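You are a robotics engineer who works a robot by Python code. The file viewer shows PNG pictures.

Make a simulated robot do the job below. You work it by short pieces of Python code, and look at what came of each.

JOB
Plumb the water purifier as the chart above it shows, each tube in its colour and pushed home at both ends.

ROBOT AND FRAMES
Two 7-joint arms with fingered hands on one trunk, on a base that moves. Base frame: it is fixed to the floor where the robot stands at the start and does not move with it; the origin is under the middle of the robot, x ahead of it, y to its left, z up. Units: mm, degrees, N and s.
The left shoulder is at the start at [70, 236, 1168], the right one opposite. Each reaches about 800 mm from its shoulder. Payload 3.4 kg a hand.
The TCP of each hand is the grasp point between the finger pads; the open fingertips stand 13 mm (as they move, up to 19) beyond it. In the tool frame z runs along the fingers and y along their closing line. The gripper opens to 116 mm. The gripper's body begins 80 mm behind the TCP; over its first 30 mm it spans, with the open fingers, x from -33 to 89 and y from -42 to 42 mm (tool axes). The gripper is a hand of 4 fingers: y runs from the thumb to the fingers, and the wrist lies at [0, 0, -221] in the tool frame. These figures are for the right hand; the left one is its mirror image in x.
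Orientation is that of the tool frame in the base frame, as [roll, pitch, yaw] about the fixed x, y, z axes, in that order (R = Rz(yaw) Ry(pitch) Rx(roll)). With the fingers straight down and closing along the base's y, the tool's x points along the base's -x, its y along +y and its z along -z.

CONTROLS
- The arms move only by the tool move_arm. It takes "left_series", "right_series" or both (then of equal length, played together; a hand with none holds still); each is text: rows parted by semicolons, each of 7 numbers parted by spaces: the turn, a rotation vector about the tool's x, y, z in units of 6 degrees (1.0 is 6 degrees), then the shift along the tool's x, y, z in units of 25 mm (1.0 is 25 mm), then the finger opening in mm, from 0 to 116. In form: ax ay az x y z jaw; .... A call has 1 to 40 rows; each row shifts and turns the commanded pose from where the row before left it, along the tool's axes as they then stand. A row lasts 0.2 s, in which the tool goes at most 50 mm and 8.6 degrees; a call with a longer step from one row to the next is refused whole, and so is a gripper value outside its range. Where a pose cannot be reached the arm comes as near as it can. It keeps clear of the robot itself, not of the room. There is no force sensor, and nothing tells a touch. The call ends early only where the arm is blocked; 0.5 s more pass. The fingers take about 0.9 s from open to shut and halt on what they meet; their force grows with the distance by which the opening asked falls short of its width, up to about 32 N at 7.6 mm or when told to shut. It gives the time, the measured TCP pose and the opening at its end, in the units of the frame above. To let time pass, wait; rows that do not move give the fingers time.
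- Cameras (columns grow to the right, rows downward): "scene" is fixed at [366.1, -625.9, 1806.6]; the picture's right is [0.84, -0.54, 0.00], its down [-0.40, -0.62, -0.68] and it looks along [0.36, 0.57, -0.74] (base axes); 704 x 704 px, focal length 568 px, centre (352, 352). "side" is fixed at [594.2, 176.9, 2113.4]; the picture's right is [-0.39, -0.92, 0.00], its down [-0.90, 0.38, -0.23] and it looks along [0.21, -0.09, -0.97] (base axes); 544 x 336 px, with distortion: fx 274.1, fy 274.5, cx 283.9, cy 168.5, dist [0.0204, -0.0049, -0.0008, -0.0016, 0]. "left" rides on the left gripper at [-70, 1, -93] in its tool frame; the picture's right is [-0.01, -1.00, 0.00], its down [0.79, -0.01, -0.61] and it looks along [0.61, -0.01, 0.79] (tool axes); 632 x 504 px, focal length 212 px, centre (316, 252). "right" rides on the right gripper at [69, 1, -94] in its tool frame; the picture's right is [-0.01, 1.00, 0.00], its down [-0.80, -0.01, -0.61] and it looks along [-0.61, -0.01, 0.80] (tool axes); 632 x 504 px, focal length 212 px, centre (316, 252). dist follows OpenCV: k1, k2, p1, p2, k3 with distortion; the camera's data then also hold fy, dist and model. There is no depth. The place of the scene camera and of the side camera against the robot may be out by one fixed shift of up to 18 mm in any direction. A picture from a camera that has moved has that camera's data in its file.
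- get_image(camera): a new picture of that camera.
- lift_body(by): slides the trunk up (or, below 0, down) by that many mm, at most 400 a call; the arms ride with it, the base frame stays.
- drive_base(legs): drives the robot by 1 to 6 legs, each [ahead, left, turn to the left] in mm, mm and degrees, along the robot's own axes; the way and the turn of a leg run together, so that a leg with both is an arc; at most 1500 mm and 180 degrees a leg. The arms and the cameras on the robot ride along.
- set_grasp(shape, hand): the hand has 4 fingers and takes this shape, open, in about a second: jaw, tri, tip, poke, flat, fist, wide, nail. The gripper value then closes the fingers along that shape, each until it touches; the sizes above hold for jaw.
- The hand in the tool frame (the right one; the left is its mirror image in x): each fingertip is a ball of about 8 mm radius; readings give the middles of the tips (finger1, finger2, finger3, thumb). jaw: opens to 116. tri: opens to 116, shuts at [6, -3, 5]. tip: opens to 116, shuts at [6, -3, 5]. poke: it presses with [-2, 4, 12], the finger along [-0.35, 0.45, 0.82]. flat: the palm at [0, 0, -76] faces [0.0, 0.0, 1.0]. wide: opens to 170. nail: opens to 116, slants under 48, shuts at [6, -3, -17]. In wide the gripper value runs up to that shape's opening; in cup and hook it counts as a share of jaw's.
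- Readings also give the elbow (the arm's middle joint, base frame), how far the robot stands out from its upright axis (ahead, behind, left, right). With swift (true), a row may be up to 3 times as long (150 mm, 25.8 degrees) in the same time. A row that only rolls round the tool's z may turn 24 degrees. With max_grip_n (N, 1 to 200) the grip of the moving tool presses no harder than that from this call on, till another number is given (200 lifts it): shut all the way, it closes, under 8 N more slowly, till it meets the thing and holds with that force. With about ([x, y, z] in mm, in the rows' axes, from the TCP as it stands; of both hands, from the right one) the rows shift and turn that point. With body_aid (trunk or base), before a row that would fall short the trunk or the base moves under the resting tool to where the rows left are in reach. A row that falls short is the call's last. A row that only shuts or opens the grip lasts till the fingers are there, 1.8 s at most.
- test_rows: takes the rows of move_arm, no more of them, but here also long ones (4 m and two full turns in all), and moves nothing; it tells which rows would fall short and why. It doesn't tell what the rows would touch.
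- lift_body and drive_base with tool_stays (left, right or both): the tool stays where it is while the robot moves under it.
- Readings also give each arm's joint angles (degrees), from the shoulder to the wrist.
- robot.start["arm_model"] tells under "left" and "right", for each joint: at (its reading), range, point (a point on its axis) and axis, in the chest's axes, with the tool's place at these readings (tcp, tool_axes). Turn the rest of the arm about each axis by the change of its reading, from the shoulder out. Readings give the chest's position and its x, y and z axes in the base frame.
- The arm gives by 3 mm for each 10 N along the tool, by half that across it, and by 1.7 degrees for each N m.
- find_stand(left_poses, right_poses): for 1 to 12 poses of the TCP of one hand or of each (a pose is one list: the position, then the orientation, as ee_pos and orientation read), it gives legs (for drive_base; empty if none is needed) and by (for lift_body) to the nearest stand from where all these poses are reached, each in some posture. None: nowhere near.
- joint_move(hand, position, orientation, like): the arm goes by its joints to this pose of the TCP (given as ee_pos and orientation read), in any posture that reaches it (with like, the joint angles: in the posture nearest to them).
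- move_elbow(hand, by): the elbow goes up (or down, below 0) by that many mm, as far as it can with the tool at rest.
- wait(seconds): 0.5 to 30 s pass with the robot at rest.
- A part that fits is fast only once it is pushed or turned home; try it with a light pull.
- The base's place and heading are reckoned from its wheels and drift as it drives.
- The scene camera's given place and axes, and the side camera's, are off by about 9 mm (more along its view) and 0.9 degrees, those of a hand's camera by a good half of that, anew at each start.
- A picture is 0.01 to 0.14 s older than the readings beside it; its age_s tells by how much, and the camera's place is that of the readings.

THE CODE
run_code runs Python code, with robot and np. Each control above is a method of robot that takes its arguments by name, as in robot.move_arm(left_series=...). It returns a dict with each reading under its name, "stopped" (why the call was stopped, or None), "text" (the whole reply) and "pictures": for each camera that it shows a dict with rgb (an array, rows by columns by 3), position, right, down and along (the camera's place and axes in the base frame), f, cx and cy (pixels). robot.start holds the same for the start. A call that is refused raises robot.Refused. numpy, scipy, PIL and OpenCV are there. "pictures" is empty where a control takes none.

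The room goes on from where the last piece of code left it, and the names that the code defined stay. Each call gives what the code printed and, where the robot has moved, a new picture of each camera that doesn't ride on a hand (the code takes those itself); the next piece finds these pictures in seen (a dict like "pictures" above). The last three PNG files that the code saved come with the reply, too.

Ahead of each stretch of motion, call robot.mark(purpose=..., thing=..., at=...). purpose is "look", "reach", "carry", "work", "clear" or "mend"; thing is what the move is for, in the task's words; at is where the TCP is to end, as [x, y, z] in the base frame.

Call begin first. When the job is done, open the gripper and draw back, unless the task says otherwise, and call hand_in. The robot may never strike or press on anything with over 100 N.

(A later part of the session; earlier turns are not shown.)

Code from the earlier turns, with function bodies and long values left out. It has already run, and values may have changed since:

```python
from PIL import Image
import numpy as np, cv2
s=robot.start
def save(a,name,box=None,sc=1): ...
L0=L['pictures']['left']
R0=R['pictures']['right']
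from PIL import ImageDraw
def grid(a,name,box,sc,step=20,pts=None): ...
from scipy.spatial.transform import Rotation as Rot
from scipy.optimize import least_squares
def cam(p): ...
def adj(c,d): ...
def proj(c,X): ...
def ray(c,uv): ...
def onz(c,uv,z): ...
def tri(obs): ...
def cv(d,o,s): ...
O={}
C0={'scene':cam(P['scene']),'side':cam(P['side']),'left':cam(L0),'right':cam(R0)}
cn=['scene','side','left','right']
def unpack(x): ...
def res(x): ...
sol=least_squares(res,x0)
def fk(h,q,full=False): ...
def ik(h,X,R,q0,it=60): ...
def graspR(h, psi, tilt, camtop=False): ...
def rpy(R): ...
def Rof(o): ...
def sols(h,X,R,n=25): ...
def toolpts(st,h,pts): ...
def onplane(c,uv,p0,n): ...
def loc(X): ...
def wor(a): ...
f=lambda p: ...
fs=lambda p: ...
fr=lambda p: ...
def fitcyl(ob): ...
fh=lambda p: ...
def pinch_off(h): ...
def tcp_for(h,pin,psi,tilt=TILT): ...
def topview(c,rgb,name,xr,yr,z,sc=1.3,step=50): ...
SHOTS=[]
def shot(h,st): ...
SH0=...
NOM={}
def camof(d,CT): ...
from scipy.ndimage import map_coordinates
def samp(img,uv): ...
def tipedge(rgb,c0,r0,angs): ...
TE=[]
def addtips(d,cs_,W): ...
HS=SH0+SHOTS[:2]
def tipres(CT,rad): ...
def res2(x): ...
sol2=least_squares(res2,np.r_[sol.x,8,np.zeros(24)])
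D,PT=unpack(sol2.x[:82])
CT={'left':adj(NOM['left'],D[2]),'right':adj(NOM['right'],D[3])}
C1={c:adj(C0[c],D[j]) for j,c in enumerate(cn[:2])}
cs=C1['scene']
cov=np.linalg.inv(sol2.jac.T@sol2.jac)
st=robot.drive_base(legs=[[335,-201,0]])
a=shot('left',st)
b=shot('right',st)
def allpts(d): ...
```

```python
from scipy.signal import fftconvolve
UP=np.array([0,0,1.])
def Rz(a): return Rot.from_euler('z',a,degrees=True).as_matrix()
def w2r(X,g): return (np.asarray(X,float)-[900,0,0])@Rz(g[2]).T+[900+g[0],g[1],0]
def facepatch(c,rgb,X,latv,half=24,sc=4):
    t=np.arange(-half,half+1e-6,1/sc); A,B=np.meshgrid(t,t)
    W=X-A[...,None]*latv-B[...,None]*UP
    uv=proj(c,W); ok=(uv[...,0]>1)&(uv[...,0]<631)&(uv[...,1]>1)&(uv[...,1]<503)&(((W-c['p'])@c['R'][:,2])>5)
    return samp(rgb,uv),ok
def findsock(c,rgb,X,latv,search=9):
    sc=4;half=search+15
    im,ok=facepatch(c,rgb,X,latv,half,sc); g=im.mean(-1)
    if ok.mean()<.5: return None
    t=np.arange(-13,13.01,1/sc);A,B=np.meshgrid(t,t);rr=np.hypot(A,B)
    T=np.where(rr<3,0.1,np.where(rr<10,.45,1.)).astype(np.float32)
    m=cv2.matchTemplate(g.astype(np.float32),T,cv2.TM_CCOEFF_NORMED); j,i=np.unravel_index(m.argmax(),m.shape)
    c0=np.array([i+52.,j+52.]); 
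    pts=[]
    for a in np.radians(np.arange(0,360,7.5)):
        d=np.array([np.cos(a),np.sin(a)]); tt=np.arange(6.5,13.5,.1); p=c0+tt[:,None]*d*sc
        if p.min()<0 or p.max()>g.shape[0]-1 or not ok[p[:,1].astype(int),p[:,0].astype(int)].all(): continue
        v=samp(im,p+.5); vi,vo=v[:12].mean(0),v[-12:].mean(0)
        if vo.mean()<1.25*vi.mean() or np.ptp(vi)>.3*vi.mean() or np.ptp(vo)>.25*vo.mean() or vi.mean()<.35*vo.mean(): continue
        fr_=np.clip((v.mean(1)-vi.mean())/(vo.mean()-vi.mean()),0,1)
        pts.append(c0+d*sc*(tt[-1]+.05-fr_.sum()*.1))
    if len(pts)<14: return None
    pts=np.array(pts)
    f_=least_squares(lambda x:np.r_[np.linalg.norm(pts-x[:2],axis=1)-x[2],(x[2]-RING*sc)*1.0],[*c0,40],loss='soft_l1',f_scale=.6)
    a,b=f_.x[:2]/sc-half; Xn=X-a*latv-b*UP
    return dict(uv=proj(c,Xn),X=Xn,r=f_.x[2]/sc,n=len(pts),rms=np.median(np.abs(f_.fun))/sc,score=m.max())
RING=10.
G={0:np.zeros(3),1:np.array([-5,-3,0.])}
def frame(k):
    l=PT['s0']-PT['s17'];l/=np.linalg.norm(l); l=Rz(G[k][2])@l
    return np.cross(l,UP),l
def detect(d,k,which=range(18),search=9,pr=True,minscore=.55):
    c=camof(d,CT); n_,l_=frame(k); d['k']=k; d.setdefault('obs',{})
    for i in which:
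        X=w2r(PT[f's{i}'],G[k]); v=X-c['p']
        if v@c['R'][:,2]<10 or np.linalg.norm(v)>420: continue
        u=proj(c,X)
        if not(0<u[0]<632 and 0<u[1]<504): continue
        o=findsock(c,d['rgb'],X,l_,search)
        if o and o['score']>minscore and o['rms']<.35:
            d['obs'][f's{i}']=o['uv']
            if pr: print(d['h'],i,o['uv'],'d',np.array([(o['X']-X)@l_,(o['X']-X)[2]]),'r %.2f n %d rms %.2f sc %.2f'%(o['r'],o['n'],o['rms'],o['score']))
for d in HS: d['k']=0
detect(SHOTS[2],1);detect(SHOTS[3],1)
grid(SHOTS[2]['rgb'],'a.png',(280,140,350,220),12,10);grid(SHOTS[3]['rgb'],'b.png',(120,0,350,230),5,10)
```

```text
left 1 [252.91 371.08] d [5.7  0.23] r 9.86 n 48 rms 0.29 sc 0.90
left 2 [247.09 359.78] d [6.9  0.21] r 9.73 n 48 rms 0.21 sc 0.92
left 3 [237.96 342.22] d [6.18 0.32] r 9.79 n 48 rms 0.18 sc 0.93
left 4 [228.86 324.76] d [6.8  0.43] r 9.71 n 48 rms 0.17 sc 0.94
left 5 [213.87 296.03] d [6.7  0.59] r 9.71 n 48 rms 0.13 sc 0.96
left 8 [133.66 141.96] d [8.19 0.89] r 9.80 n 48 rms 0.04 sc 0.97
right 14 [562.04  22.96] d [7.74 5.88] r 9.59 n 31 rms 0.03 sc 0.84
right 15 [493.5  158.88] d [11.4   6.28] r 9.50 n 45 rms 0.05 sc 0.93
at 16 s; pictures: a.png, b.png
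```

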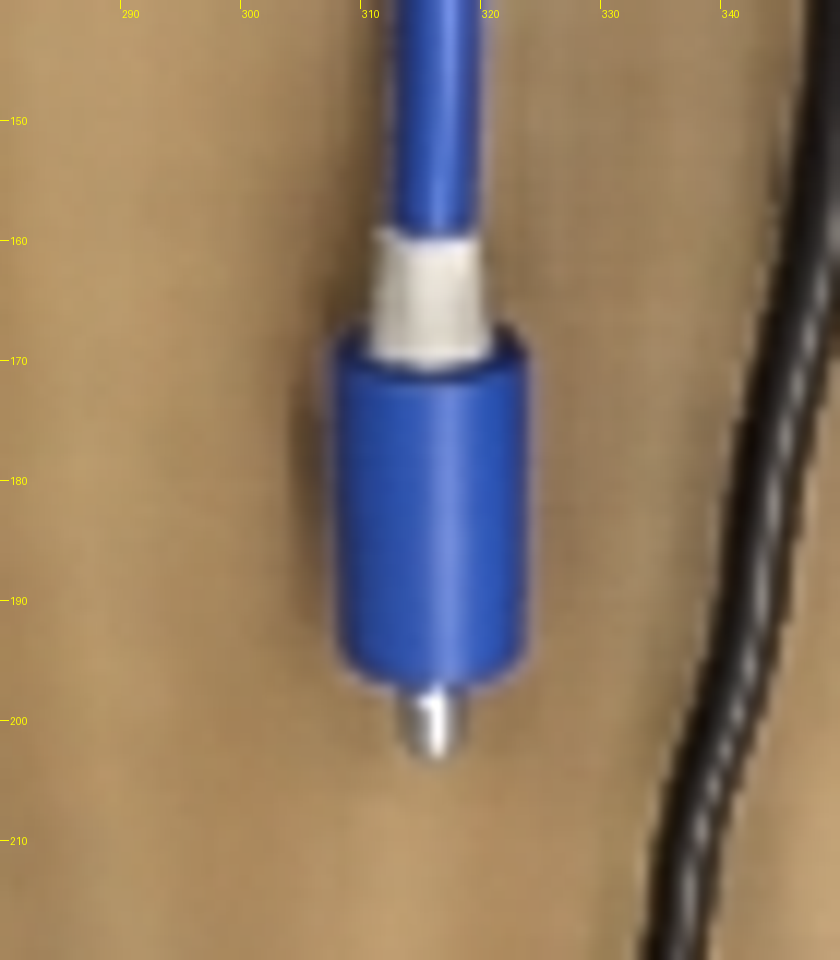

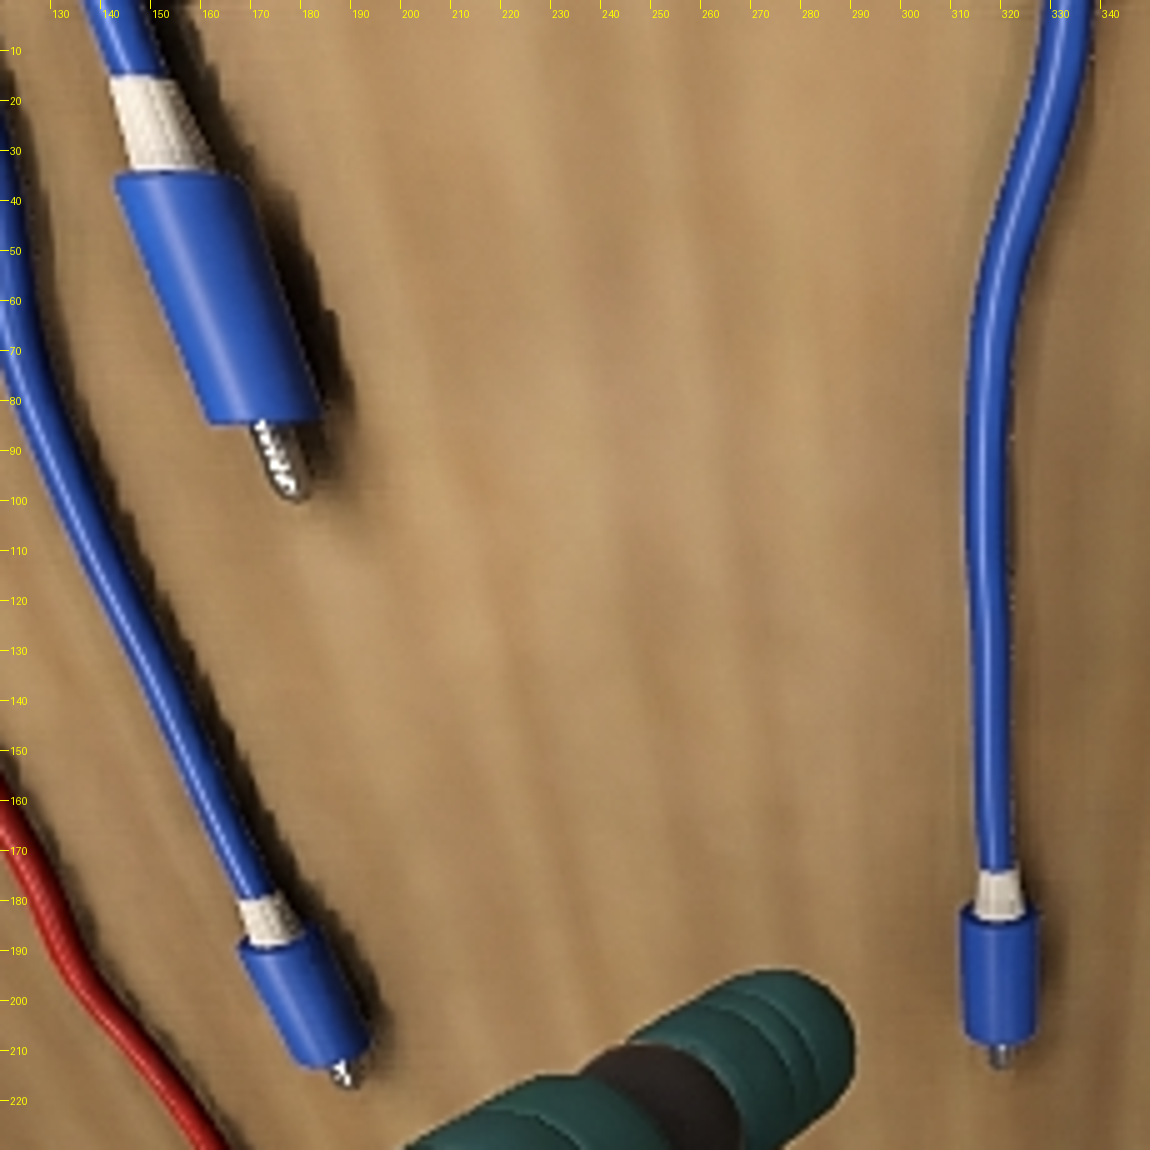

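```python
RING=9.7
G[1]=np.array([-7,3,0.])
detect(SHOTS[2],1);detect(SHOTS[3],1)
SHOTS[2]['obs'].update(dict(b3L=np.array([315.8,182.0]),b2L=np.array([398.5,261]),kL=np.array([337,319.]),w2L=np.array([347,342.5])))
SHOTS[3]['obs'].update(dict(b3R=np.array([319.6,194.8]),b2R=np.array([163.8,60.8]),b1R=np.array([180.8,199.8])))
within=np.array([0,1,0,1,0,1,0,1,0,0,1,1,0,1,0,1,0])
XB=sol2.x[:83].copy(); EPS={}
from scipy.sparse import lil_matrix
def runBA(pr=True):
    global XB,PT,CT,C1,cs,ZP,ZS
    ds=[d for d in SH0+SHOTS if d.get('obs') and not d.get('skip')]
    ks=sorted({d['k'] for d in ds}-{0})
    x0=np.r_[XB,np.concatenate([G[k] for k in ks]),np.concatenate([d.get('e',np.zeros(6)) for d in ds])]
    o=83+3*len(ks)
    TEv=[(h,X,np.c_[(E-[316,252])/NOM[h]['f'],np.ones(len(E))]) for h,X,E in TE]
    def f(x,blocks=None):
        D,pts=unpack(x[:82]); r=[]; ct={'left':adj(NOM['left'],D[2]),'right':adj(NOM['right'],D[3])}
        for j,c in enumerate(cn[:2]):
            cc=adj(C0[c],D[j]); r.append(D[j]/np.array([8,8,12,.7,.7,.7]))
            r.append(((proj(cc,np.array([pts[n] for n in O[c]]))-np.array(list(O[c].values())))/0.4).ravel())
        r.append((D[2:]/np.array([5,5,7,.5,.5,.5])).ravel())
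        for h,X,E in TEv:
            dd=E@ct[h]['R'].T; dd/=np.linalg.norm(dd,axis=1)[:,None]; v=X-ct[h]['p']
            r.append((np.linalg.norm(np.cross(dd,v),axis=1)-x[82])/0.7)
        r.append([(x[82]-8)/.3])
        dy=-np.diff(x[64:82])*np.hypot(1,x[27]); r.append((dy[within==1]-dy[within==1].mean())/.1); r.append((dy[within==0]-dy[within==0].mean())/.15)
        n0=sum(len(a) for a in r)
        for k,d in enumerate(ds):
            g=np.zeros(3) if d['k']==0 else x[83+3*ks.index(d['k']):86+3*ks.index(d['k'])]
            e=x[o+6*k:o+6*k+6]; cc=adj(camof(d,ct),e)
            w=np.array([(.25 if n[0]=='s' and d['k']>0 else .5) for n in d['obs']])[:,None]
            b=np.r_[e/np.array([.5,.5,.5,.12,.12,.12]),((proj(cc,w2r(np.array([pts[n] for n in d['obs']]),g))-np.array(list(d['obs'].values())))/w).ravel()]
            r.append(b)
            if blocks is not None: blocks.append((n0,len(b),k,d['k'])); n0+=len(b)
        return np.concatenate(r)
    bl=[];r0=f(x0,bl); Sp=lil_matrix((len(r0),len(x0)),dtype=int); Sp[:,:83]=1
    for a,n,k,kk in bl:
        Sp[a:a+n,o+6*k:o+6*k+6]=1
        if kk: Sp[a:a+n,83+3*ks.index(kk):86+3*ks.index(kk)]=1
    from scipy.optimize._numdiff import approx_derivative,group_columns
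    grp=group_columns(Sp.tocsr()); x=x0
    for it in range(4):
        r=f(x); J=approx_derivative(f,x,method='2-point',abs_step=1e-5,sparsity=(Sp.tocsr(),grp)).toarray()
        w=1/np.sqrt(np.maximum(1,np.abs(r)/2.5))
        x=x-np.linalg.lstsq(J*w[:,None],r*w,rcond=None)[0]
    r=f(x); XB=x[:83]; D,PT=unpack(x[:82]); CT={'left':adj(NOM['left'],D[2]),'right':adj(NOM['right'],D[3])}
    C1={c:adj(C0[c],D[j]) for j,c in enumerate(cn[:2])}; cs=C1['scene']
    for i,k in enumerate(ks): G[k]=x[83+3*i:86+3*i].copy()
    for k,d in enumerate(ds): d['e']=x[o+6*k:o+6*k+6].copy()
    ZP,ZS=x[24],x[25]
    sd=np.sqrt(np.diag(np.linalg.inv(J.T@J)))
    if pr:
        print('rms %.2f max %.1f'%(np.sqrt(np.mean(r**2)),np.abs(r).max()),'ZP,ZS',x[24:26],sd[24:26],'CT',CT['left']['p'],CT['right']['p'],D[2:,3:].ravel())
        print('G',{k:G[k] for k in ks[-2:]},'sp',(-np.diff(x[64:82]))[:2]); print('e',[d['e'] for d in ds[-3:]])
runBA()
def camx(d): return adj(camof(d,CT),d.get('e',np.zeros(6)))
for n in ('b3L','b3R','b2L','b2R','s14','s17'): print(n,w2r(PT[n],G[1]))
```

```text
left 1 [252.94 371.08] d [-6.12  2.25] r 9.77 n 48 rms 0.33 sc 0.90
left 2 [247.09 359.77] d [-4.36  2.26] r 9.62 n 48 rms 0.20 sc 0.92
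left 3 [237.96 342.21] d [-4.2   2.36] r 9.65 n 48 rms 0.16 sc 0.93
left 4 [228.87 324.76] d [-2.89  2.48] r 9.56 n 48 rms 0.16 sc 0.94
left 5 [213.87 296.03] d [-2.14  2.65] r 9.55 n 48 rms 0.13 sc 0.95
left 8 [133.66 141.96] d [1.58 2.95] r 9.65 n 48 rms 0.04 sc 0.96
right 14 [562.02  23.  ] d [1.45 7.94] r 9.42 n 31 rms 0.03 sc 0.82
right 15 [493.5  158.92] d [5.97 8.36] r 9.34 n 48 rms 0.05 sc 0.92
rms 0.50 max 3.4 ZP,ZS [847.78 900.01] [0.78 0.77] CT [-59.79  -3.17 -91.79] [ 66.42  -3.83 -93.47] [ 0.07  0.22 -0.4   0.25  0.01 -0.43]
G {1: array([-3.37,  5.44,  0.38])} sp [56.88 44.99]
e [array([ 0.2 ,  0.13,  0.15,  0.05,  0.  , -0.02]), array([-0.36,  0.49, -0.29,  0.01,  0.03, -0.07]), array([-0.36, -0.04,  0.32, -0.02, -0.01, -0.05])]
b3L [788.05 110.88 847.78]
b3R [ 818.64 -345.72  847.78]
b2L [680.51 203.53 847.78]
b2R [ 711.01 -254.65  847.78]
s14 [ 918.6  -234.79  900.01]
s17 [ 929.35 -393.51  900.01]
at 16 s; pictures: none, as the robot has not moved
```

```python
DIM=dict(rb=7.5,Lb=25.,Lc=9.,rc1=4.8,rc2=3.6,Lp=9.,rp=2.5)
def axis(yaw,pit): 
    y,p=np.radians([yaw,pit]); return np.array([np.cos(y)*np.cos(p),np.sin(y)*np.cos(p),np.sin(p)])
def sil(c,X,u,M=None):
    # outline points of a plug with front-face centre X and axis u; returns 3D points, a neighbour inside, and part tags
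    M=M or DIM; v=c['p']-X; v=v-u*(v@u); dist=np.linalg.norm(v); e1=v/dist; e2=np.cross(u,e1)
    Pp=[];Ti=[];tag=[]
    def side(s0,s1,r0,r1,n,t):
        for f_ in np.linspace(0,1,n):
            s_=s0+(s1-s0)*f_;r=r0+(r1-r0)*f_; ca=r/dist; sa=np.sqrt(1-ca*ca)
            for sg in(-1,1):
                Pp.append(X+u*s_+r*(ca*e1+sg*sa*e2)); Ti.append((u*(s1-s0)+(r1-r0)*sg*e2,-sg*e2)); tag.append(t)
    side(-M['Lb']+1.5,-1.5,M['rb'],M['rb'],12,'side')
    side(-M['Lb']-M['Lc']+1.2,-M['Lb']-3.5,M['rc2']+(M['rc1']-M['rc2'])*1.2/M['Lc'],M['rc1']-(M['rc1']-M['rc2'])*3.5/M['Lc'],3,'collar')
    for a in np.radians([-62,-50,-38,-26,-12,0,12,26,38,50,62]):
        Pp.append(X+M['rb']*(np.cos(a)*e1+np.sin(a)*e2)); Ti.append((-np.sin(a)*e1+np.cos(a)*e2,-u)); tag.append('front')
    for a in np.radians([-24,-12,0,12,24]):
        Pp.append(X-u*M['Lb']+M['rb']*(np.cos(a)*e1+np.sin(a)*e2)); Ti.append((-np.sin(a)*e1+np.cos(a)*e2,u)); tag.append('rear')
    for a in np.radians([-30,0,30]):
        Pp.append(X-u*(M['Lb']+M['Lc'])+M['rc2']*(np.cos(a)*e1+np.sin(a)*e2)); Ti.append((-np.sin(a)*e1+np.cos(a)*e2,u)); tag.append('cend')
    Cc=X+u*(M['Lp']-M['rp']); w=c['p']-Cc; w/=np.linalg.norm(w); f1=u-w*(u@w); f1/=np.linalg.norm(f1); f2=np.cross(w,f1)
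    for a in np.radians([-70,-35,0,35,70]):
        dd=np.cos(a)*f1+np.sin(a)*f2; Pp.append(Cc+M['rp']*dd); Ti.append((-np.sin(a)*f1+np.cos(a)*f2,-dd)); tag.append('pin')
    Pp=np.array(Pp);Ti=np.array(Ti); uv=proj(c,Pp)
    t=proj(c,Pp+1e-3*Ti[:,0])-uv; t/=np.linalg.norm(t,axis=1)[:,None]; n=np.c_[-t[:,1],t[:,0]]
    ins=proj(c,Pp+1e-3*Ti[:,1])-uv; n*=-np.sign((n*ins).sum(1))[:,None]
    return uv,n,np.array(tag)
def edges(rgb,uv,n,rng_):
    t=np.arange(-rng_-1,rng_+1.01,.25); tg_=np.c_[-n[:,1],n[:,0]]
    v=sum(samp(rgb,uv[:,None]+t[None,:,None]*n[:,None]+k*tg_[:,None]) for k in(-.6,0,.6))/3
    g=np.linalg.norm(v[:,5:]-v[:,:-5],axis=-1); tt=(t[5:]+t[:-5])/2
    gw=g*np.exp(-.5*(tt/(rng_*.9))**2); i=np.clip(gw.argmax(1),2,len(tt)-3); o=[]
    for k,j in enumerate(i):
        a,b=max(0,j-4),min(len(tt),j+5); w=np.maximum(g[k,a:b]-.6*g[k,j],0); o.append((w*tt[a:b]).sum()/max(w.sum(),1e-6))
    return uv+np.array(o)[:,None]*n, g[np.arange(len(i)),i]
WT=dict(side=1,collar=.7,front=1,rear=.5,cend=.5,pin=.5)
def fitplug(c,rgb,x0,sd,use=None,rngs=(5,3,2,2),free=(),mask=None,name=None,sc=10):
    # x = front-face centre (3), yaw, pitch ; sd: function or array for the prior
    x=np.r_[x0,[DIM[k] for k in free]].astype(float); x0=np.array(x0,float)
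    def mod(x): return sil(c,x[:3],axis(x[3],x[4]),dict(DIM,**dict(zip(free,x[5:]))))
    for rg in rngs:
        uv,n,tag=mod(x); E,g=edges(rgb,uv,n,rg)
        w=np.array([WT[t] if (use is None or t in use) else 0 for t in tag])*np.clip(g/30,0,1)
        if mask is not None: w=w*mask(uv)
        def f(x):
            uv,n,_=mod(x); pri=sd(x[:5]-x0) if callable(sd) else (x[:5]-x0)/sd
            r=((uv-E)*n).sum(1)/.45; r=np.sign(r)*np.sqrt(2*np.log1p(r*r/2))
            return np.r_[r*w,pri,(x[5:]-[DIM[k] for k in free])/2]
        s_=least_squares(f,x); x=s_.x
    uv,n,tag=mod(x); rr=((uv-E)*n).sum(1)
    if name is not None:
        m=uv.mean(0).astype(int); box=(m[0]-36,m[1]-44,m[0]+36,m[1]+44)
        im=Image.fromarray(rgb).crop(box).resize((72*sc,88*sc),Image.BICUBIC); d=ImageDraw.Draw(im)
        for p,e,ww in zip(uv,E,w):
            a=(p-box[:2])*sc;b=(e-box[:2])*sc
            d.ellipse([a[0]-2,a[1]-2,a[0]+2,a[1]+2],fill=(0,255,0) if ww>0 else (120,120,120))
            if ww>0: d.ellipse([b[0]-1.5,b[1]-1.5,b[0]+1.5,b[1]+1.5],fill=(255,0,255))
        name.append(im)
    return x,np.median(np.abs(rr[w>0])),np.sqrt(np.diag(np.linalg.inv(s_.jac.T@s_.jac)))
def sheet(ims,name):
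    W=sum(i.width for i in ims);H=max(i.height for i in ims); o=Image.new('RGB',(W,H));x=0
    for i in ims: o.paste(i,(x,0));x+=i.width
    o.save(name)
ims=[]
for d,n,yaw in ((SHOTS[2],'b3L',93),(SHOTS[3],'b3R',-87),(SHOTS[3],'b2R',-87)):
    X=w2r(PT[n],G[1])+axis(yaw,0)*12.5
    print(n,*fitplug(camx(d),d['rgb'],[*X,yaw,0],np.array([3,3,.05,5,.1]),free=('rb','Lb','Lc','rc1','rc2','Lp','rp'),name=ims,sc=7,rngs=(3,2,2,2))[:2])
sheet(ims,'a.png')
```

```text
b3L [787.03 121.93 847.78  94.01  -0.     7.23  24.9    7.45   3.77   3.43   8.85   1.16] 0.10628926257462121
b3R [ 819.62 -357.01  847.78  -86.82   -0.      7.2    25.13    7.27    3.83    3.5     9.5     2.09] 0.1233841916372021
b2R [ 712.81 -266.61  847.78  -86.16    0.      7.43   23.91    8.07    4.78    3.51    7.63    1.49] 0.08710407946853302
at 16 s; pictures: a.png
```

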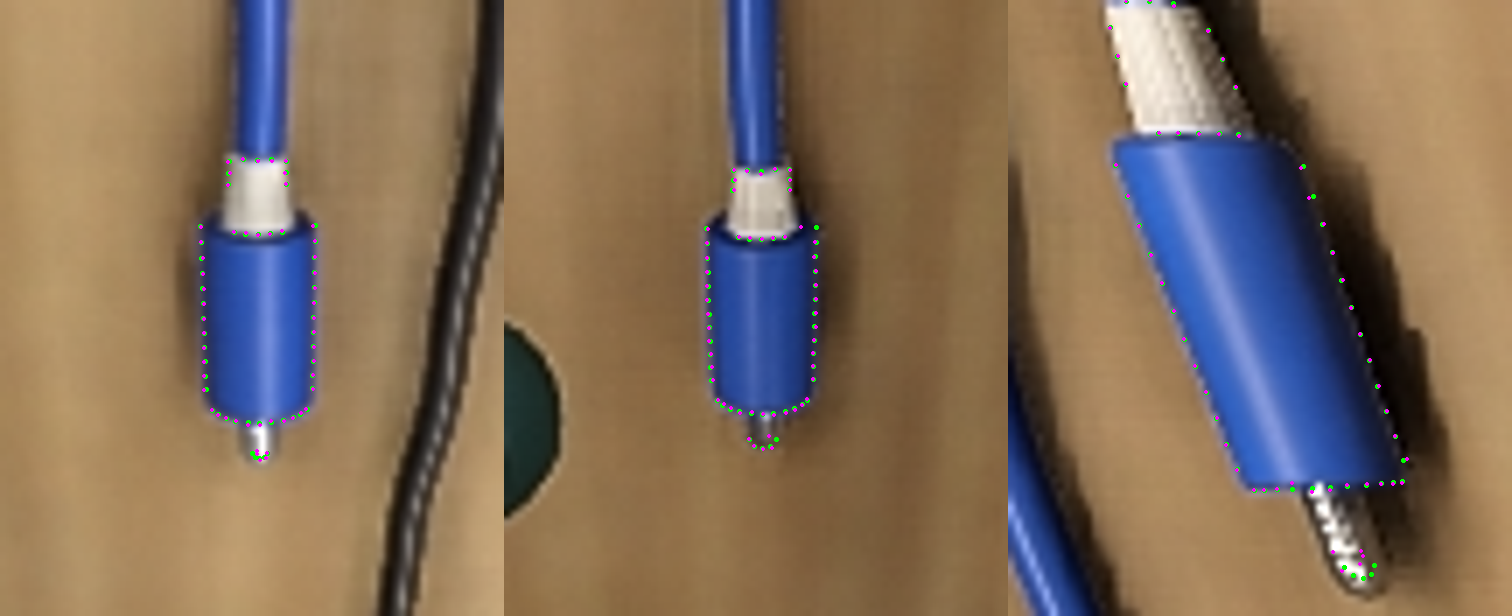

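```python
DIM.update(rb=7.35,Lb=24.,Lc=8.,rc1=4.6,rc2=3.4,Lp=9.,rp=2.3); WT['rear']=0; WT['pin']=.3
TILT=3.; DP=15.
from scipy.interpolate import PchipInterpolator,CubicSpline
JAW={'left':116.,'right':34.}
def pose(h,st_=None):
    st_=st_ or st; R=Rof(st_[h+'_orientation']); return np.array(st_[h+'_ee_pos'])+R@pinch_off(h),R
def heading(h,R):
    f=-R[:,0] if h=='right' else R[:,0]; return np.degrees(np.arctan2(f[1],f[0])),np.degrees(np.arcsin(f[2]))
def path(h,wps,N,start=None,ease=True):
    # wps: list of (fraction, pinch position, R, jaw); returns N poses
    p0,R0_=start or pose(h); ts=[0]+[w[0] for w in wps]
    Ps=np.array([p0]+[w[1] for w in wps]); rv=np.array([np.zeros(3)]+[Rot.from_matrix(w[2]@R0_.T).as_rotvec() for w in wps]); js=[JAW[h]]+[w[3] for w in wps]
    u=np.arange(1,N+1)/N
    if ease: u=.35*u+.65*(3*u*u-2*u**3)
    u=np.minimum(u,ts[-1])
    Pn=PchipInterpolator(ts,Ps)(u);rn=PchipInterpolator(ts,rv)(u);jn=np.interp(u,ts,js)
    return [(p0,R0_,JAW[h])]+[(p,Rot.from_rotvec(r).as_matrix()@R0_,j) for p,r,j in zip(Pn,rn,jn)]
def rows(h,pl):
    o=[];po=pinch_off(h)
    for (p0,R0_,_),(p1,R1,j) in zip(pl[:-1],pl[1:]):
        d=R0_.T@((p1-R1@po)-(p0-R0_@po)); a=Rot.from_matrix(R0_.T@R1).as_rotvec(degrees=True)
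        o.append([*(a/6),*(d/25),j])
    return np.array(o)
def okrows(r): return np.linalg.norm(r[:,:3],axis=1).max()*6<8.3 and np.linalg.norm(r[:,3:6],axis=1).max()*25<46
def txt(r): return '; '.join(' '.join('%.4f'%v for v in x) for x in r)
def plan(W,N=3):
    while True:
        rr={h:rows(h,path(h,w,N)) for h,w in W.items()}
        if all(okrows(r) for r in rr.values()): return rr
        N+=1
def run(rr,test=False,**kw):
    global st
    a={h+'_series':txt(r) for h,r in rr.items()}
    if test:
        t=robot.test_rows(**a); print('test:',t['text']); return t
    st=robot.move_arm(**a,**kw)
    for h,r in rr.items(): JAW[h]=r[-1][6]
    if st['stopped']: print('STOPPED',st['stopped'])
    return st
def show(hs=('left','right')):
    for h in hs:
        p,R=pose(h); print(h,'pinch',p,'head/tilt',np.array(heading(h,R)),'roll %.2f'%np.degrees(np.arcsin(R[2,1])),'w',st[h+'_width'],'q',np.round(st[h+'_joint angles']).astype(int))
def locate(d,X,yaw,ims=None,rngs=(5,3,2,2)):
    x,e,sd=fitplug(camx(d),d['rgb'],[X[0],X[1],ZP,yaw,0],np.array([5,5,.05,8,.1]),name=ims,sc=7,rngs=rngs)
    return x
def gpose(h,x,dz=0):
    p=x[:3]-axis(x[3],0)*DP; p[2]=ZP-7.5+8+.3+38*np.sin(np.radians(TILT))+dz
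    return p,graspR(h,x[3],TILT)
PL={'left':locate(SHOTS[2],[787,122],94),'right':locate(SHOTS[3],[819.6,-357],-87)}
print(PL)
W={h:[(1,*gpose(h,PL[h],22),30)] for h in PL}
rr=plan(W,6); run(rr,test=True)
robot.mark(purpose='reach',thing='blue tube',at=list(gpose('right',PL['right'])[0]))
run(rr); show(); print({h:W[h][0][1] for h in W},st['left_fingertips'],st['right_fingertips'])
a=shot('left',st);b=shot('right',st)
save(a['rgb'],'l.png',None,2);save(b['rgb'],'r.png',None,2)
```

```text
{'left': array([787.08, 121.83, 847.78,  93.89,   0.  ]), 'right': array([ 819.63, -356.89,  847.78,  -86.8 ,    0.  ])}
test: every row is in reach
left fingertips at the last pose, as now bent (base frame): [[857.0, 74.0, 871.0], [854.0, 112.0, 873.0], [723.0, 103.0, 873.0], [725.0, 65.0, 871.0]]
right fingertips at the last pose, as now bent (base frame): [[840.0, -303.0, 871.0], [843.0, -341.0, 873.0], [793.0, -343.0, 873.0], [791.0, -305.0, 871.0]]
left pinch [787.18 108.08 871.37] head/tilt [94.   2.9] roll 0.20 w 29.3 q [  92   61 -105  107   85  -80   50]
right pinch [ 817.72 -341.02  872.47] head/tilt [-87.    3.2] roll 0.10 w 29.7 q [ 65  33 -71  96  68 -99  56]
{'left': array([788.09, 106.86, 872.57]), 'right': array([ 818.8 , -341.91,  872.57])} [[-18.6, 22.3, 3.8], [18.7, 21.3, 3.9], [18.9, -22.3, 3.6], [-18.6, -23.2, 3.8]] [[18.9, 24.0, 4.9], [-18.9, 23.7, 4.9], [-19.0, -23.8, 5.1], [19.3, -21.8, 5.0]]
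at 18 s; pictures: scene, side, l.png, r.png
```

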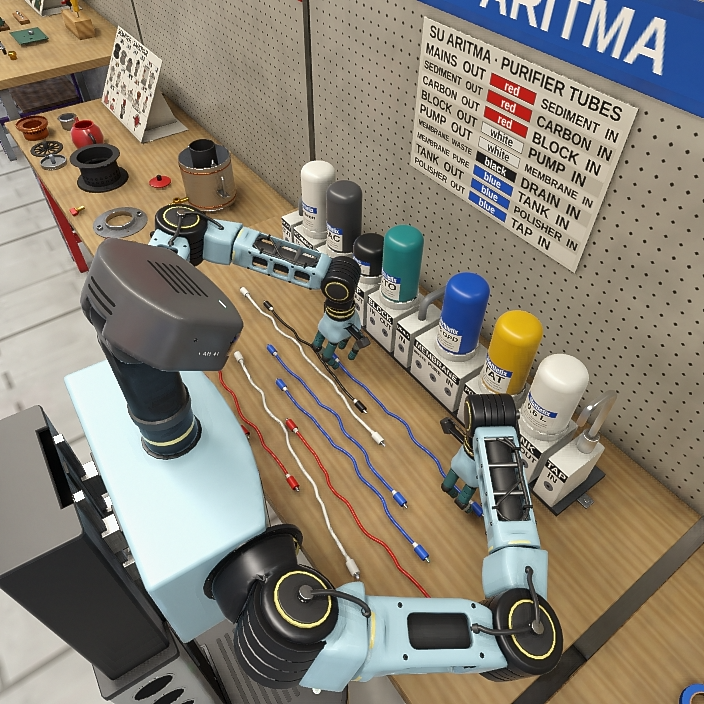

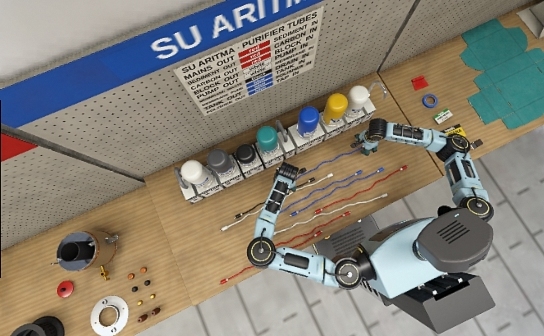

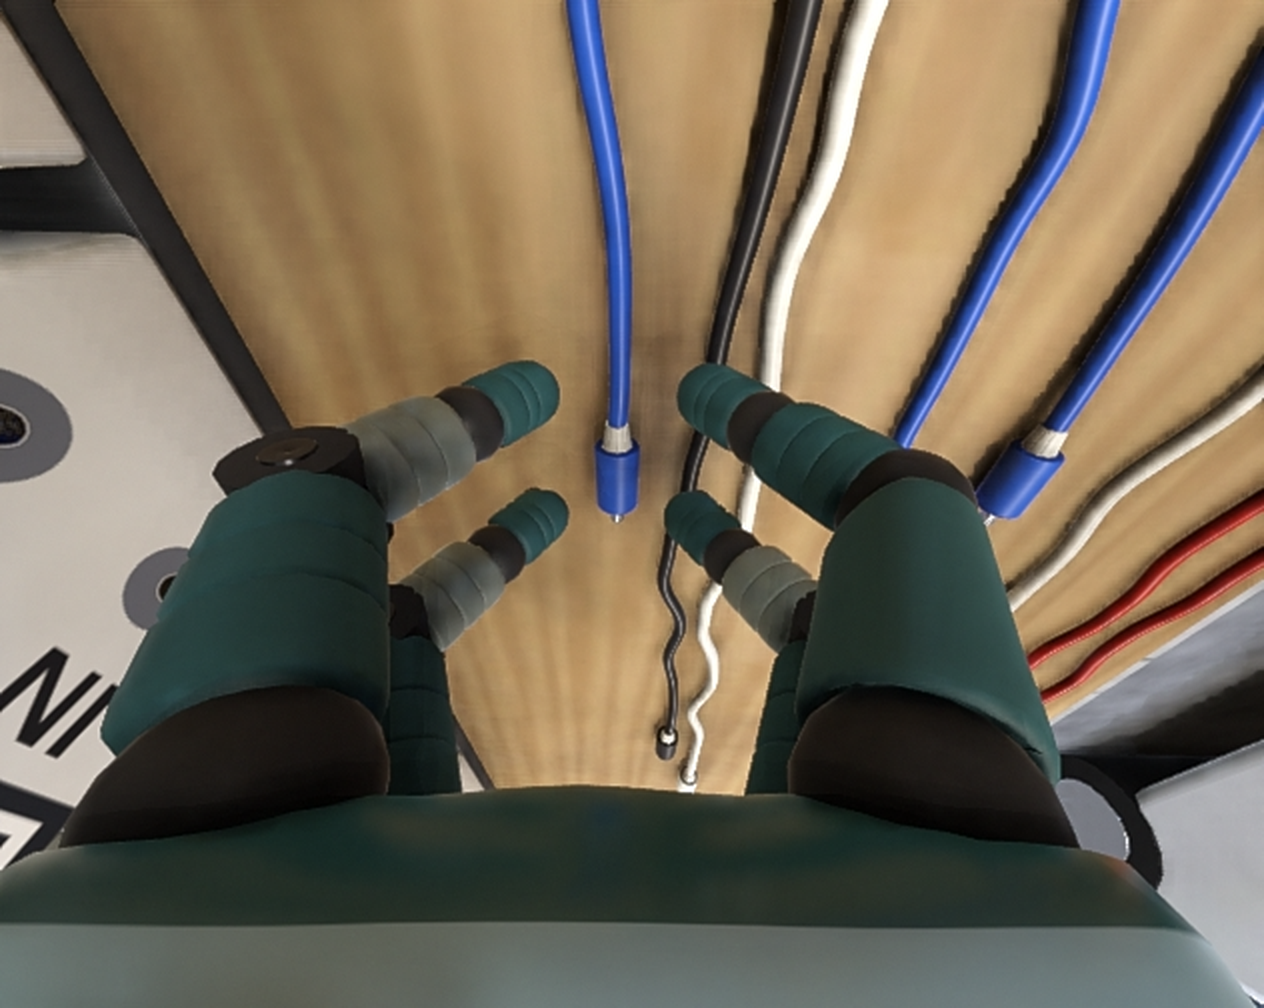

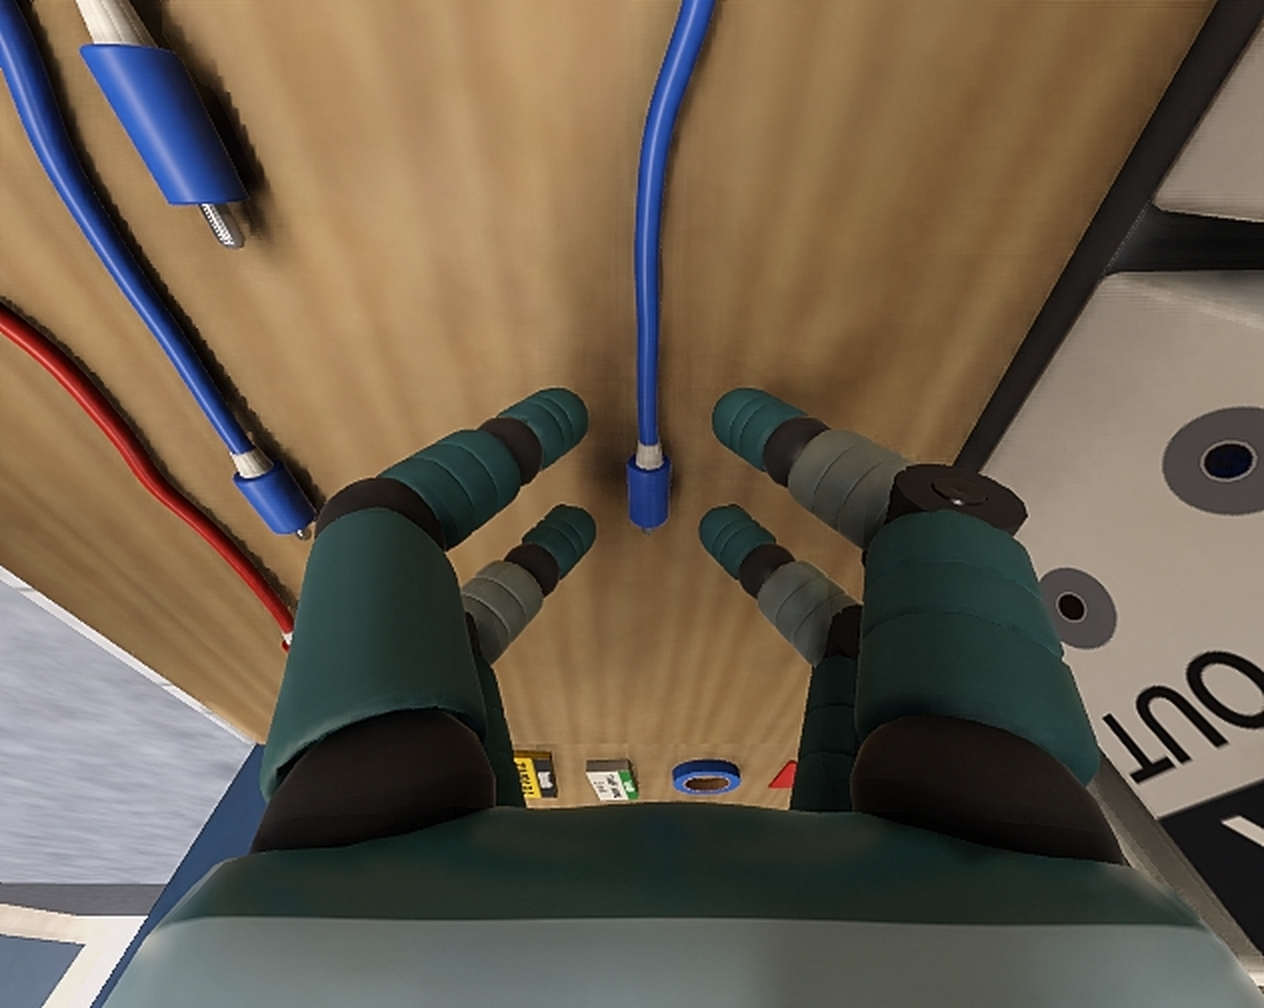

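```python
detect(SHOTS[4],1,search=4);detect(SHOTS[5],1,search=4)
def bodyuv(d,x): return proj(camx(d),x[:3]-axis(x[3],x[4])*12)
ims=[]
for d,n,x0 in ((SHOTS[2],'b3L',PL['left']),(SHOTS[4],'b3L',PL['left']),(SHOTS[3],'b3R',PL['right']),(SHOTS[5],'b3R',PL['right']),(SHOTS[3],'b2R',[712.8,-266.6,0,-86]),(SHOTS[5],'b2R',[712.8,-266.6,0,-86])):
    x=locate(d,x0,x0[3],ims if d in (SHOTS[4],) or d is SHOTS[5] else None) if False else locate(d,x0,x0[3],ims if (d is SHOTS[4] or d is SHOTS[5]) else None)
    d['obs'][n]=bodyuv(d,x); print(n,x)
sheet(ims,'a.png')
runBA()
PL={'left':locate(SHOTS[4],PL['left'],94),'right':locate(SHOTS[5],PL['right'],-87)}
print(PL)
for d,h in ((SHOTS[4],'left'),(SHOTS[5],'right')): print(fitplug(camx(d),d['rgb'],PL[h],np.array([5,5,5,8,.1])))
```

```text
right 15 [614.24 230.73] d [ 1.04 -0.  ] r 10.01 n 29 rms 0.04 sc 0.77
right 16 [536.13 303.81] d [1.04 0.14] r 10.09 n 33 rms 0.03 sc 0.67
b3L [787.08 121.83 847.78  93.89   0.  ]
b3L [786.97 121.43 847.77  93.71  -0.  ]
b3R [ 819.63 -356.89  847.78  -86.8     0.  ]
b3R [ 819.58 -355.49  847.78  -86.56   -0.01]
b2R [ 712.82 -266.61  847.78  -86.05   -0.  ]
b2R [ 713.16 -265.12  847.79  -86.35   -0.01]
rms 0.52 max 3.5 ZP,ZS [847.45 900.01] [0.7  0.65] CT [-59.7   -3.15 -91.68] [ 66.22  -3.84 -93.44] [ 0.07  0.23 -0.4   0.32  0.02 -0.45]
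G {1: array([-3.05,  5.8 ,  0.38])} sp [56.83 44.93]
e [array([-0.35, -0.34,  0.15,  0.04, -0.03, -0.03]), array([-0.1 ,  0.33,  0.02, -0.05, -0.01, -0.  ]), array([-0.07,  0.54,  0.3 , -0.01,  0.  , -0.07])]
{'left': array([787.06, 122.38, 847.44,  93.7 ,  -0.  ]), 'right': array([ 819.6 , -356.47,  847.45,  -86.47,   -0.01])}
(array([787.03, 124.73, 844.75,  93.57,   0.  ]), np.float64(0.1343715118776949), array([0.12, 0.73, 0.82, 0.41, 0.1 ]))
(array([ 819.56, -356.1 ,  847.87,  -86.48,   -0.01]), np.float64(0.21711101749850492), array([0.14, 0.77, 0.83, 0.44, 0.1 ]))
at 18 s; pictures: a.png
```

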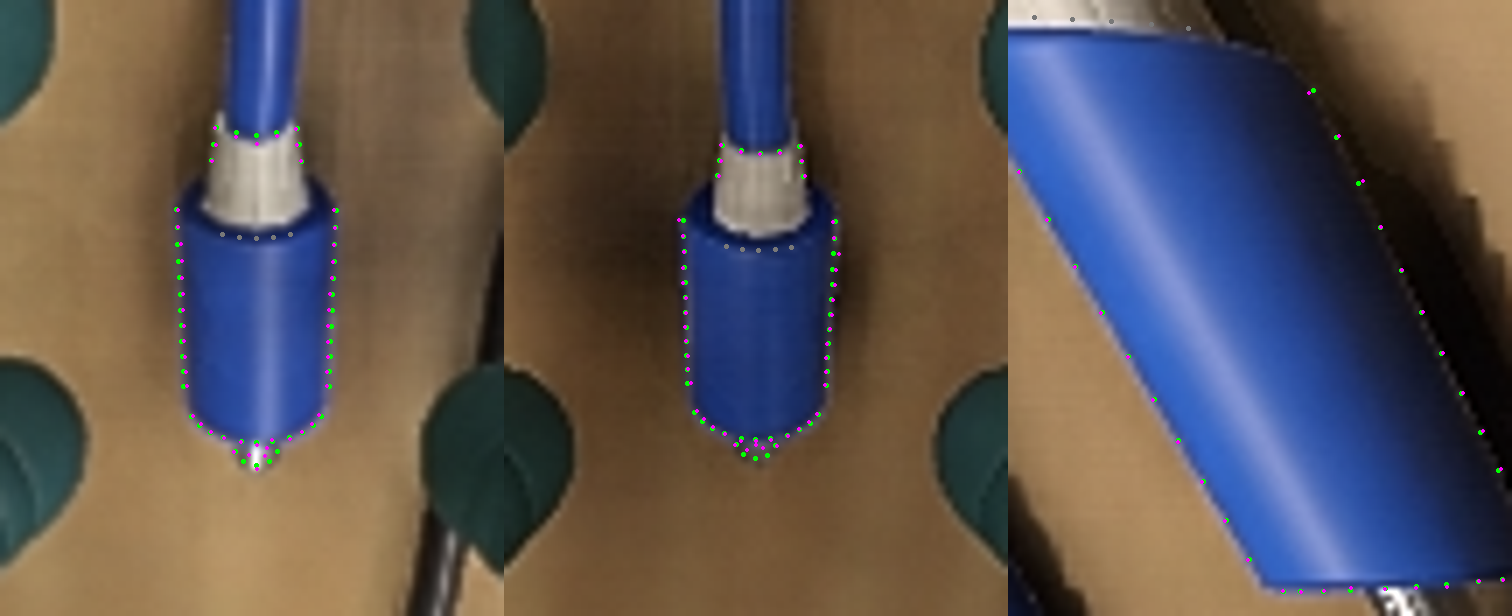

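```python
def hold(j,n=1): return np.array([[0,0,0,0,0,0,j]]*n,float)
W={h:[(1,*gpose(h,PL[h]),26)] for h in PL}
rr=plan(W,4)
rr={h:np.r_[rr[h],hold(26),hold(3)] for h in rr}
run(rr); show(); print({h:W[h][0][1] for h in W},st['left_fingertips'],st['right_fingertips'])
a=shot('left',st);b=shot('right',st)
grid(a['rgb'],'l.png',(200,130,430,340),5);grid(b['rgb'],'r.png',(210,140,440,350),5)
```

```text
left pinch [789.29 105.01 850.87] head/tilt [93.5  3.2] roll -0.40 w 5.9 q [  90   60 -105  105   84  -78   49]
right pinch [ 816.89 -342.38  850.33] head/tilt [-86.5   2.8] roll 0.20 w 6.2 q [ 63  32 -72  95  66 -97  54]
{'left': array([788.03, 107.41, 850.24]), 'right': array([ 818.68, -341.5 ,  850.24])} [[-18.6, 9.2, 3.6], [18.9, 12.4, 5.9], [19.1, -11.8, 5.1], [-18.9, -8.7, 4.4]] [[19.3, 9.9, 4.0], [-19.0, 12.4, 4.9], [-18.6, -12.3, 5.4], [18.8, -9.7, 4.0]]
at 21 s; pictures: scene, side, l.png, r.png
```

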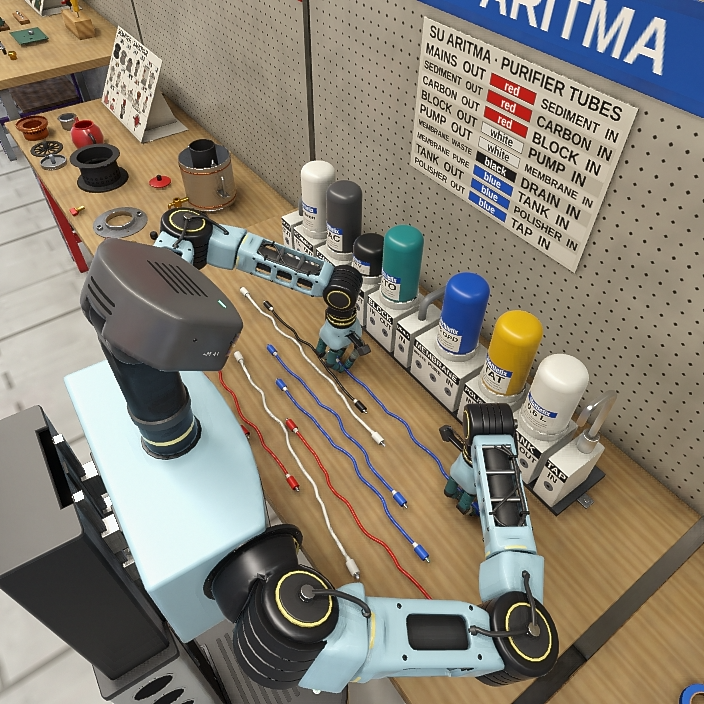

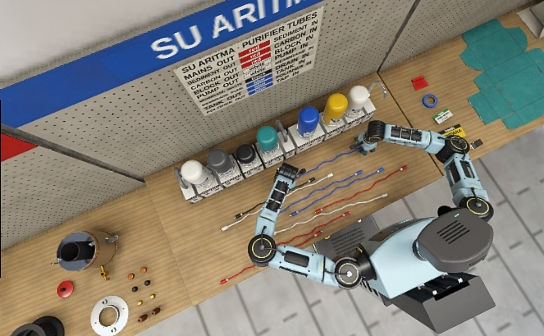

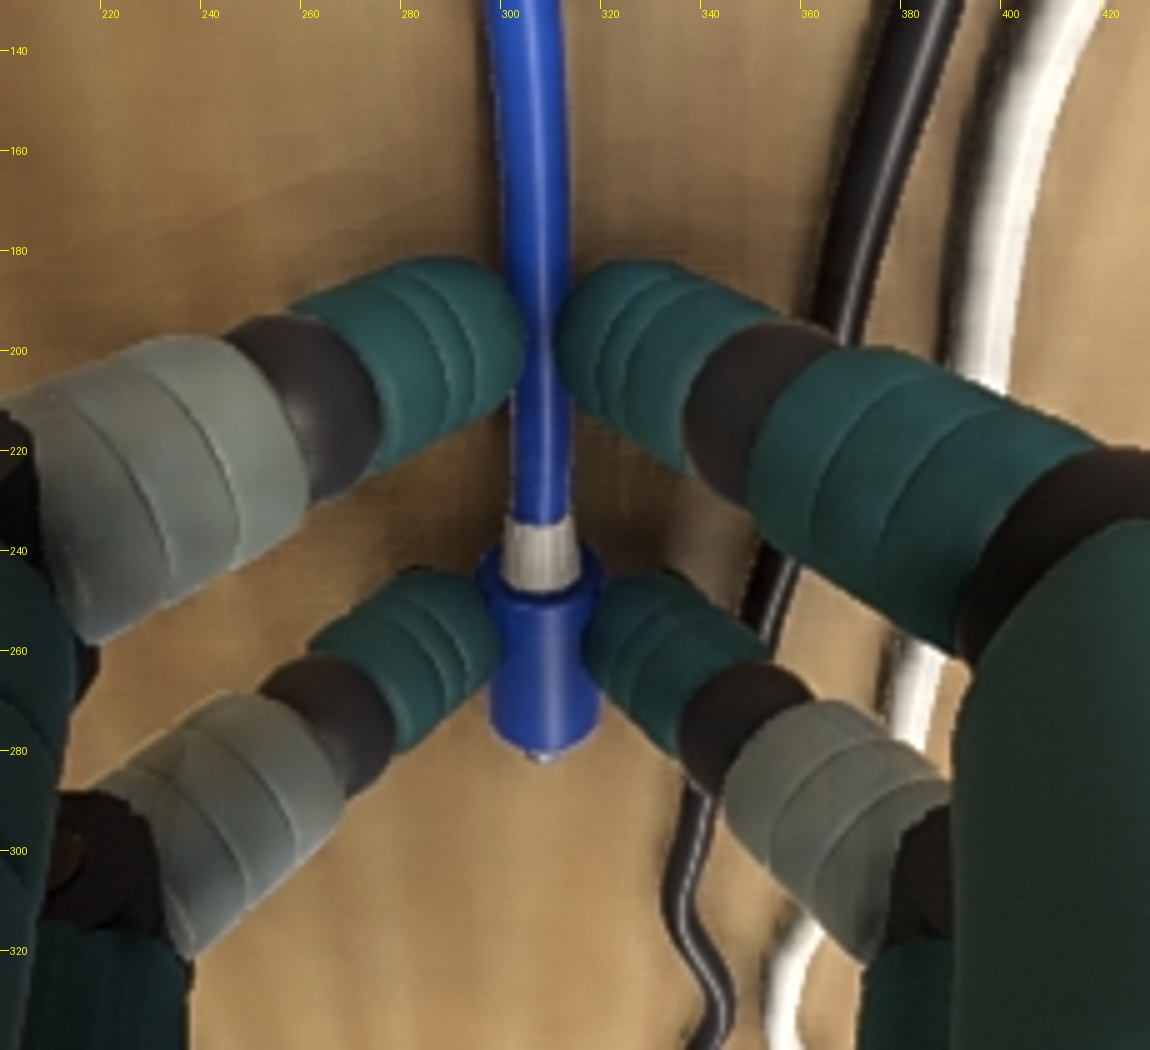

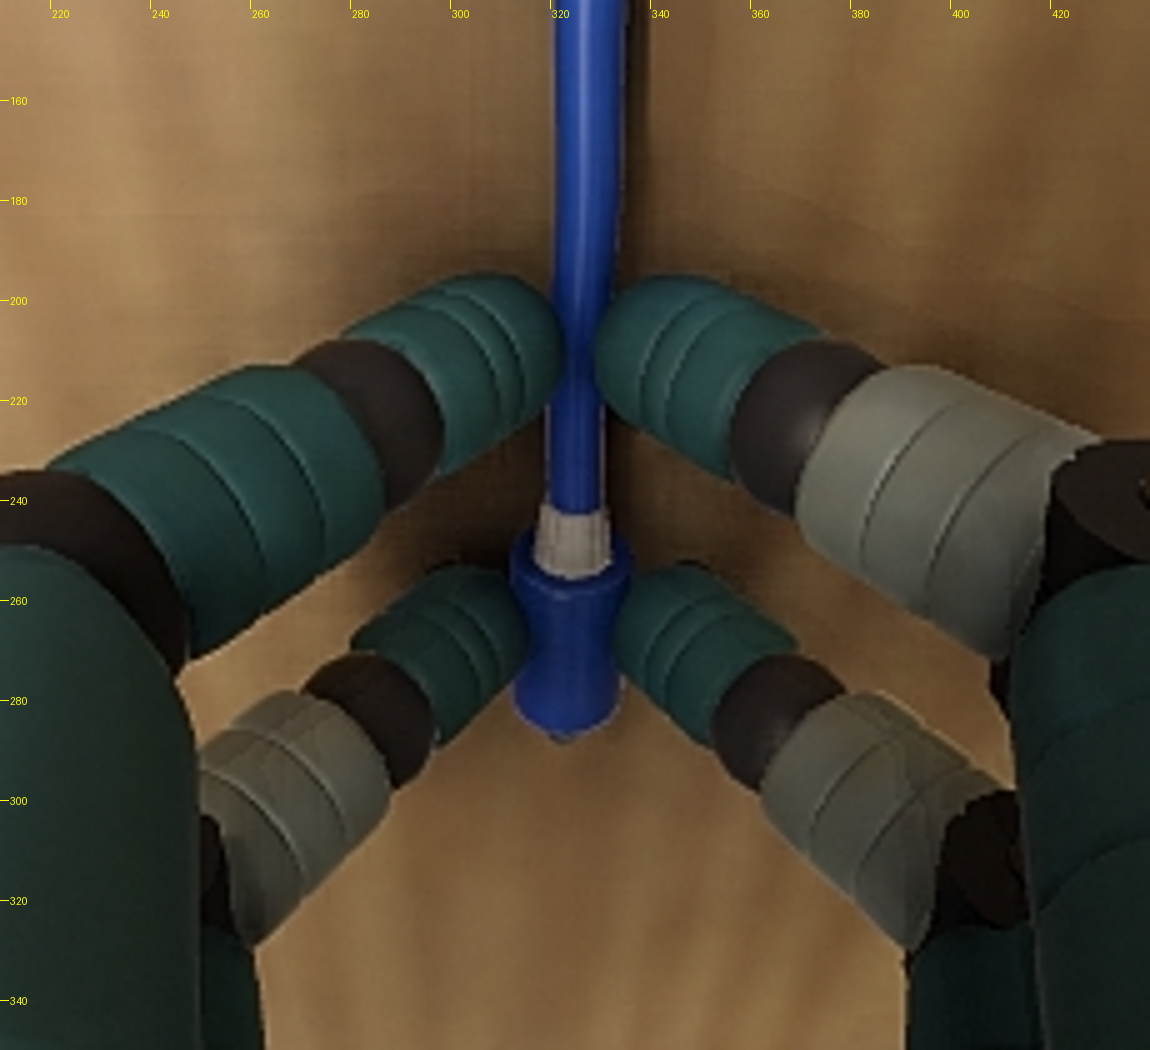

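```python
def handframe(h):
    # frame fixed to the tool: origin leading pinch, x forward, z up when the hand leans TILT
    R=graspR(h,0,TILT); return R
def handcam(h):
    R=handframe(h); c=dict(CT[h]); c['p']=R@(c['p']-pinch_off(h)); c['R']=R@c['R']; return c
def tipmask(h,c,w=12.3):
    def m(uv):
        ok=np.ones(len(uv))
        for sg in(-1,1):
            for k in range(3):
                X=np.array([0,sg*(w+k*3.2),k*3.6]); u=proj(c,X); r=8.3*c['f']/np.linalg.norm(X-c['p'])+1
                ok*=np.linalg.norm(uv-u,axis=1)>r
        return ok
    return m
def inhand(d,x0,sd,ims=None,rngs=(4,3,2,2),use=None):
    c=handcam(d['h']); return fitplug(c,d['rgb'],x0,np.array(sd),mask=tipmask(d['h'],c),name=ims,sc=8,rngs=rngs,use=use)
ims=[];IH={}
for d in SHOTS[6:8]:
    h=d['h'];p,R=pose(h)
    print(h,'cam-based TCP',d['c']['p']-d['R']@NOM[h]['p'],d['P'])
    x,e,sd=inhand(d,[15,0,ZP-p[2],0,0],[4,2,.05,4,.1],ims); print(x,e); IH[h]=x
    Rw=R@handframe(h).T; print('  implied pinch',PL[h][:3]-Rw@x[:3],'read',p)
sheet(ims,'a.png')
for d in SHOTS: print(d['h'],d['c']['p']-d['R']@NOM[d['h']]['p']-d['P'], d['R'].T@(d['c']['p']-d['P']))
```

```text
left cam-based TCP [790.55  87.52 855.55] [790.5  85.8 854.8]
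[14.35  0.19 -3.42  1.18 -0.01] 0.2579855037419574
  implied pinch [788.16 108.05 850.81] read [789.29 105.01 850.87]
right cam-based TCP [ 817.4  -323.99  854.82] [ 815.7 -323.2  854.4]
[13.6  -0.29 -2.88 -1.32 -0.01] 0.2383902483192804
  implied pinch [ 819.05 -342.89  850.39] read [ 816.89 -342.38  850.33]
left [-0.42 -0.09 -0.46] [-70.7    0.35 -93.69]
right [-0.69 -0.81 -0.42] [ 69.94  -0.79 -94.78]
left [ 1.28 -0.12 -0.06] [-70.78   2.05 -94.1 ]
right [-0.24 -1.75  2.22] [ 68.79  -0.39 -97.33]
left [ 2.5  -1.04  1.74] [-71.72   3.21 -95.94]
right [-0.39 -1.18  1.54] [ 69.45  -0.52 -96.73]
left [0.05 1.72 0.75] [-68.85   0.92 -94.8 ]
right [ 1.7  -0.79  0.42] [ 69.78   1.58 -95.62]
at 21 s; pictures: a.png
```

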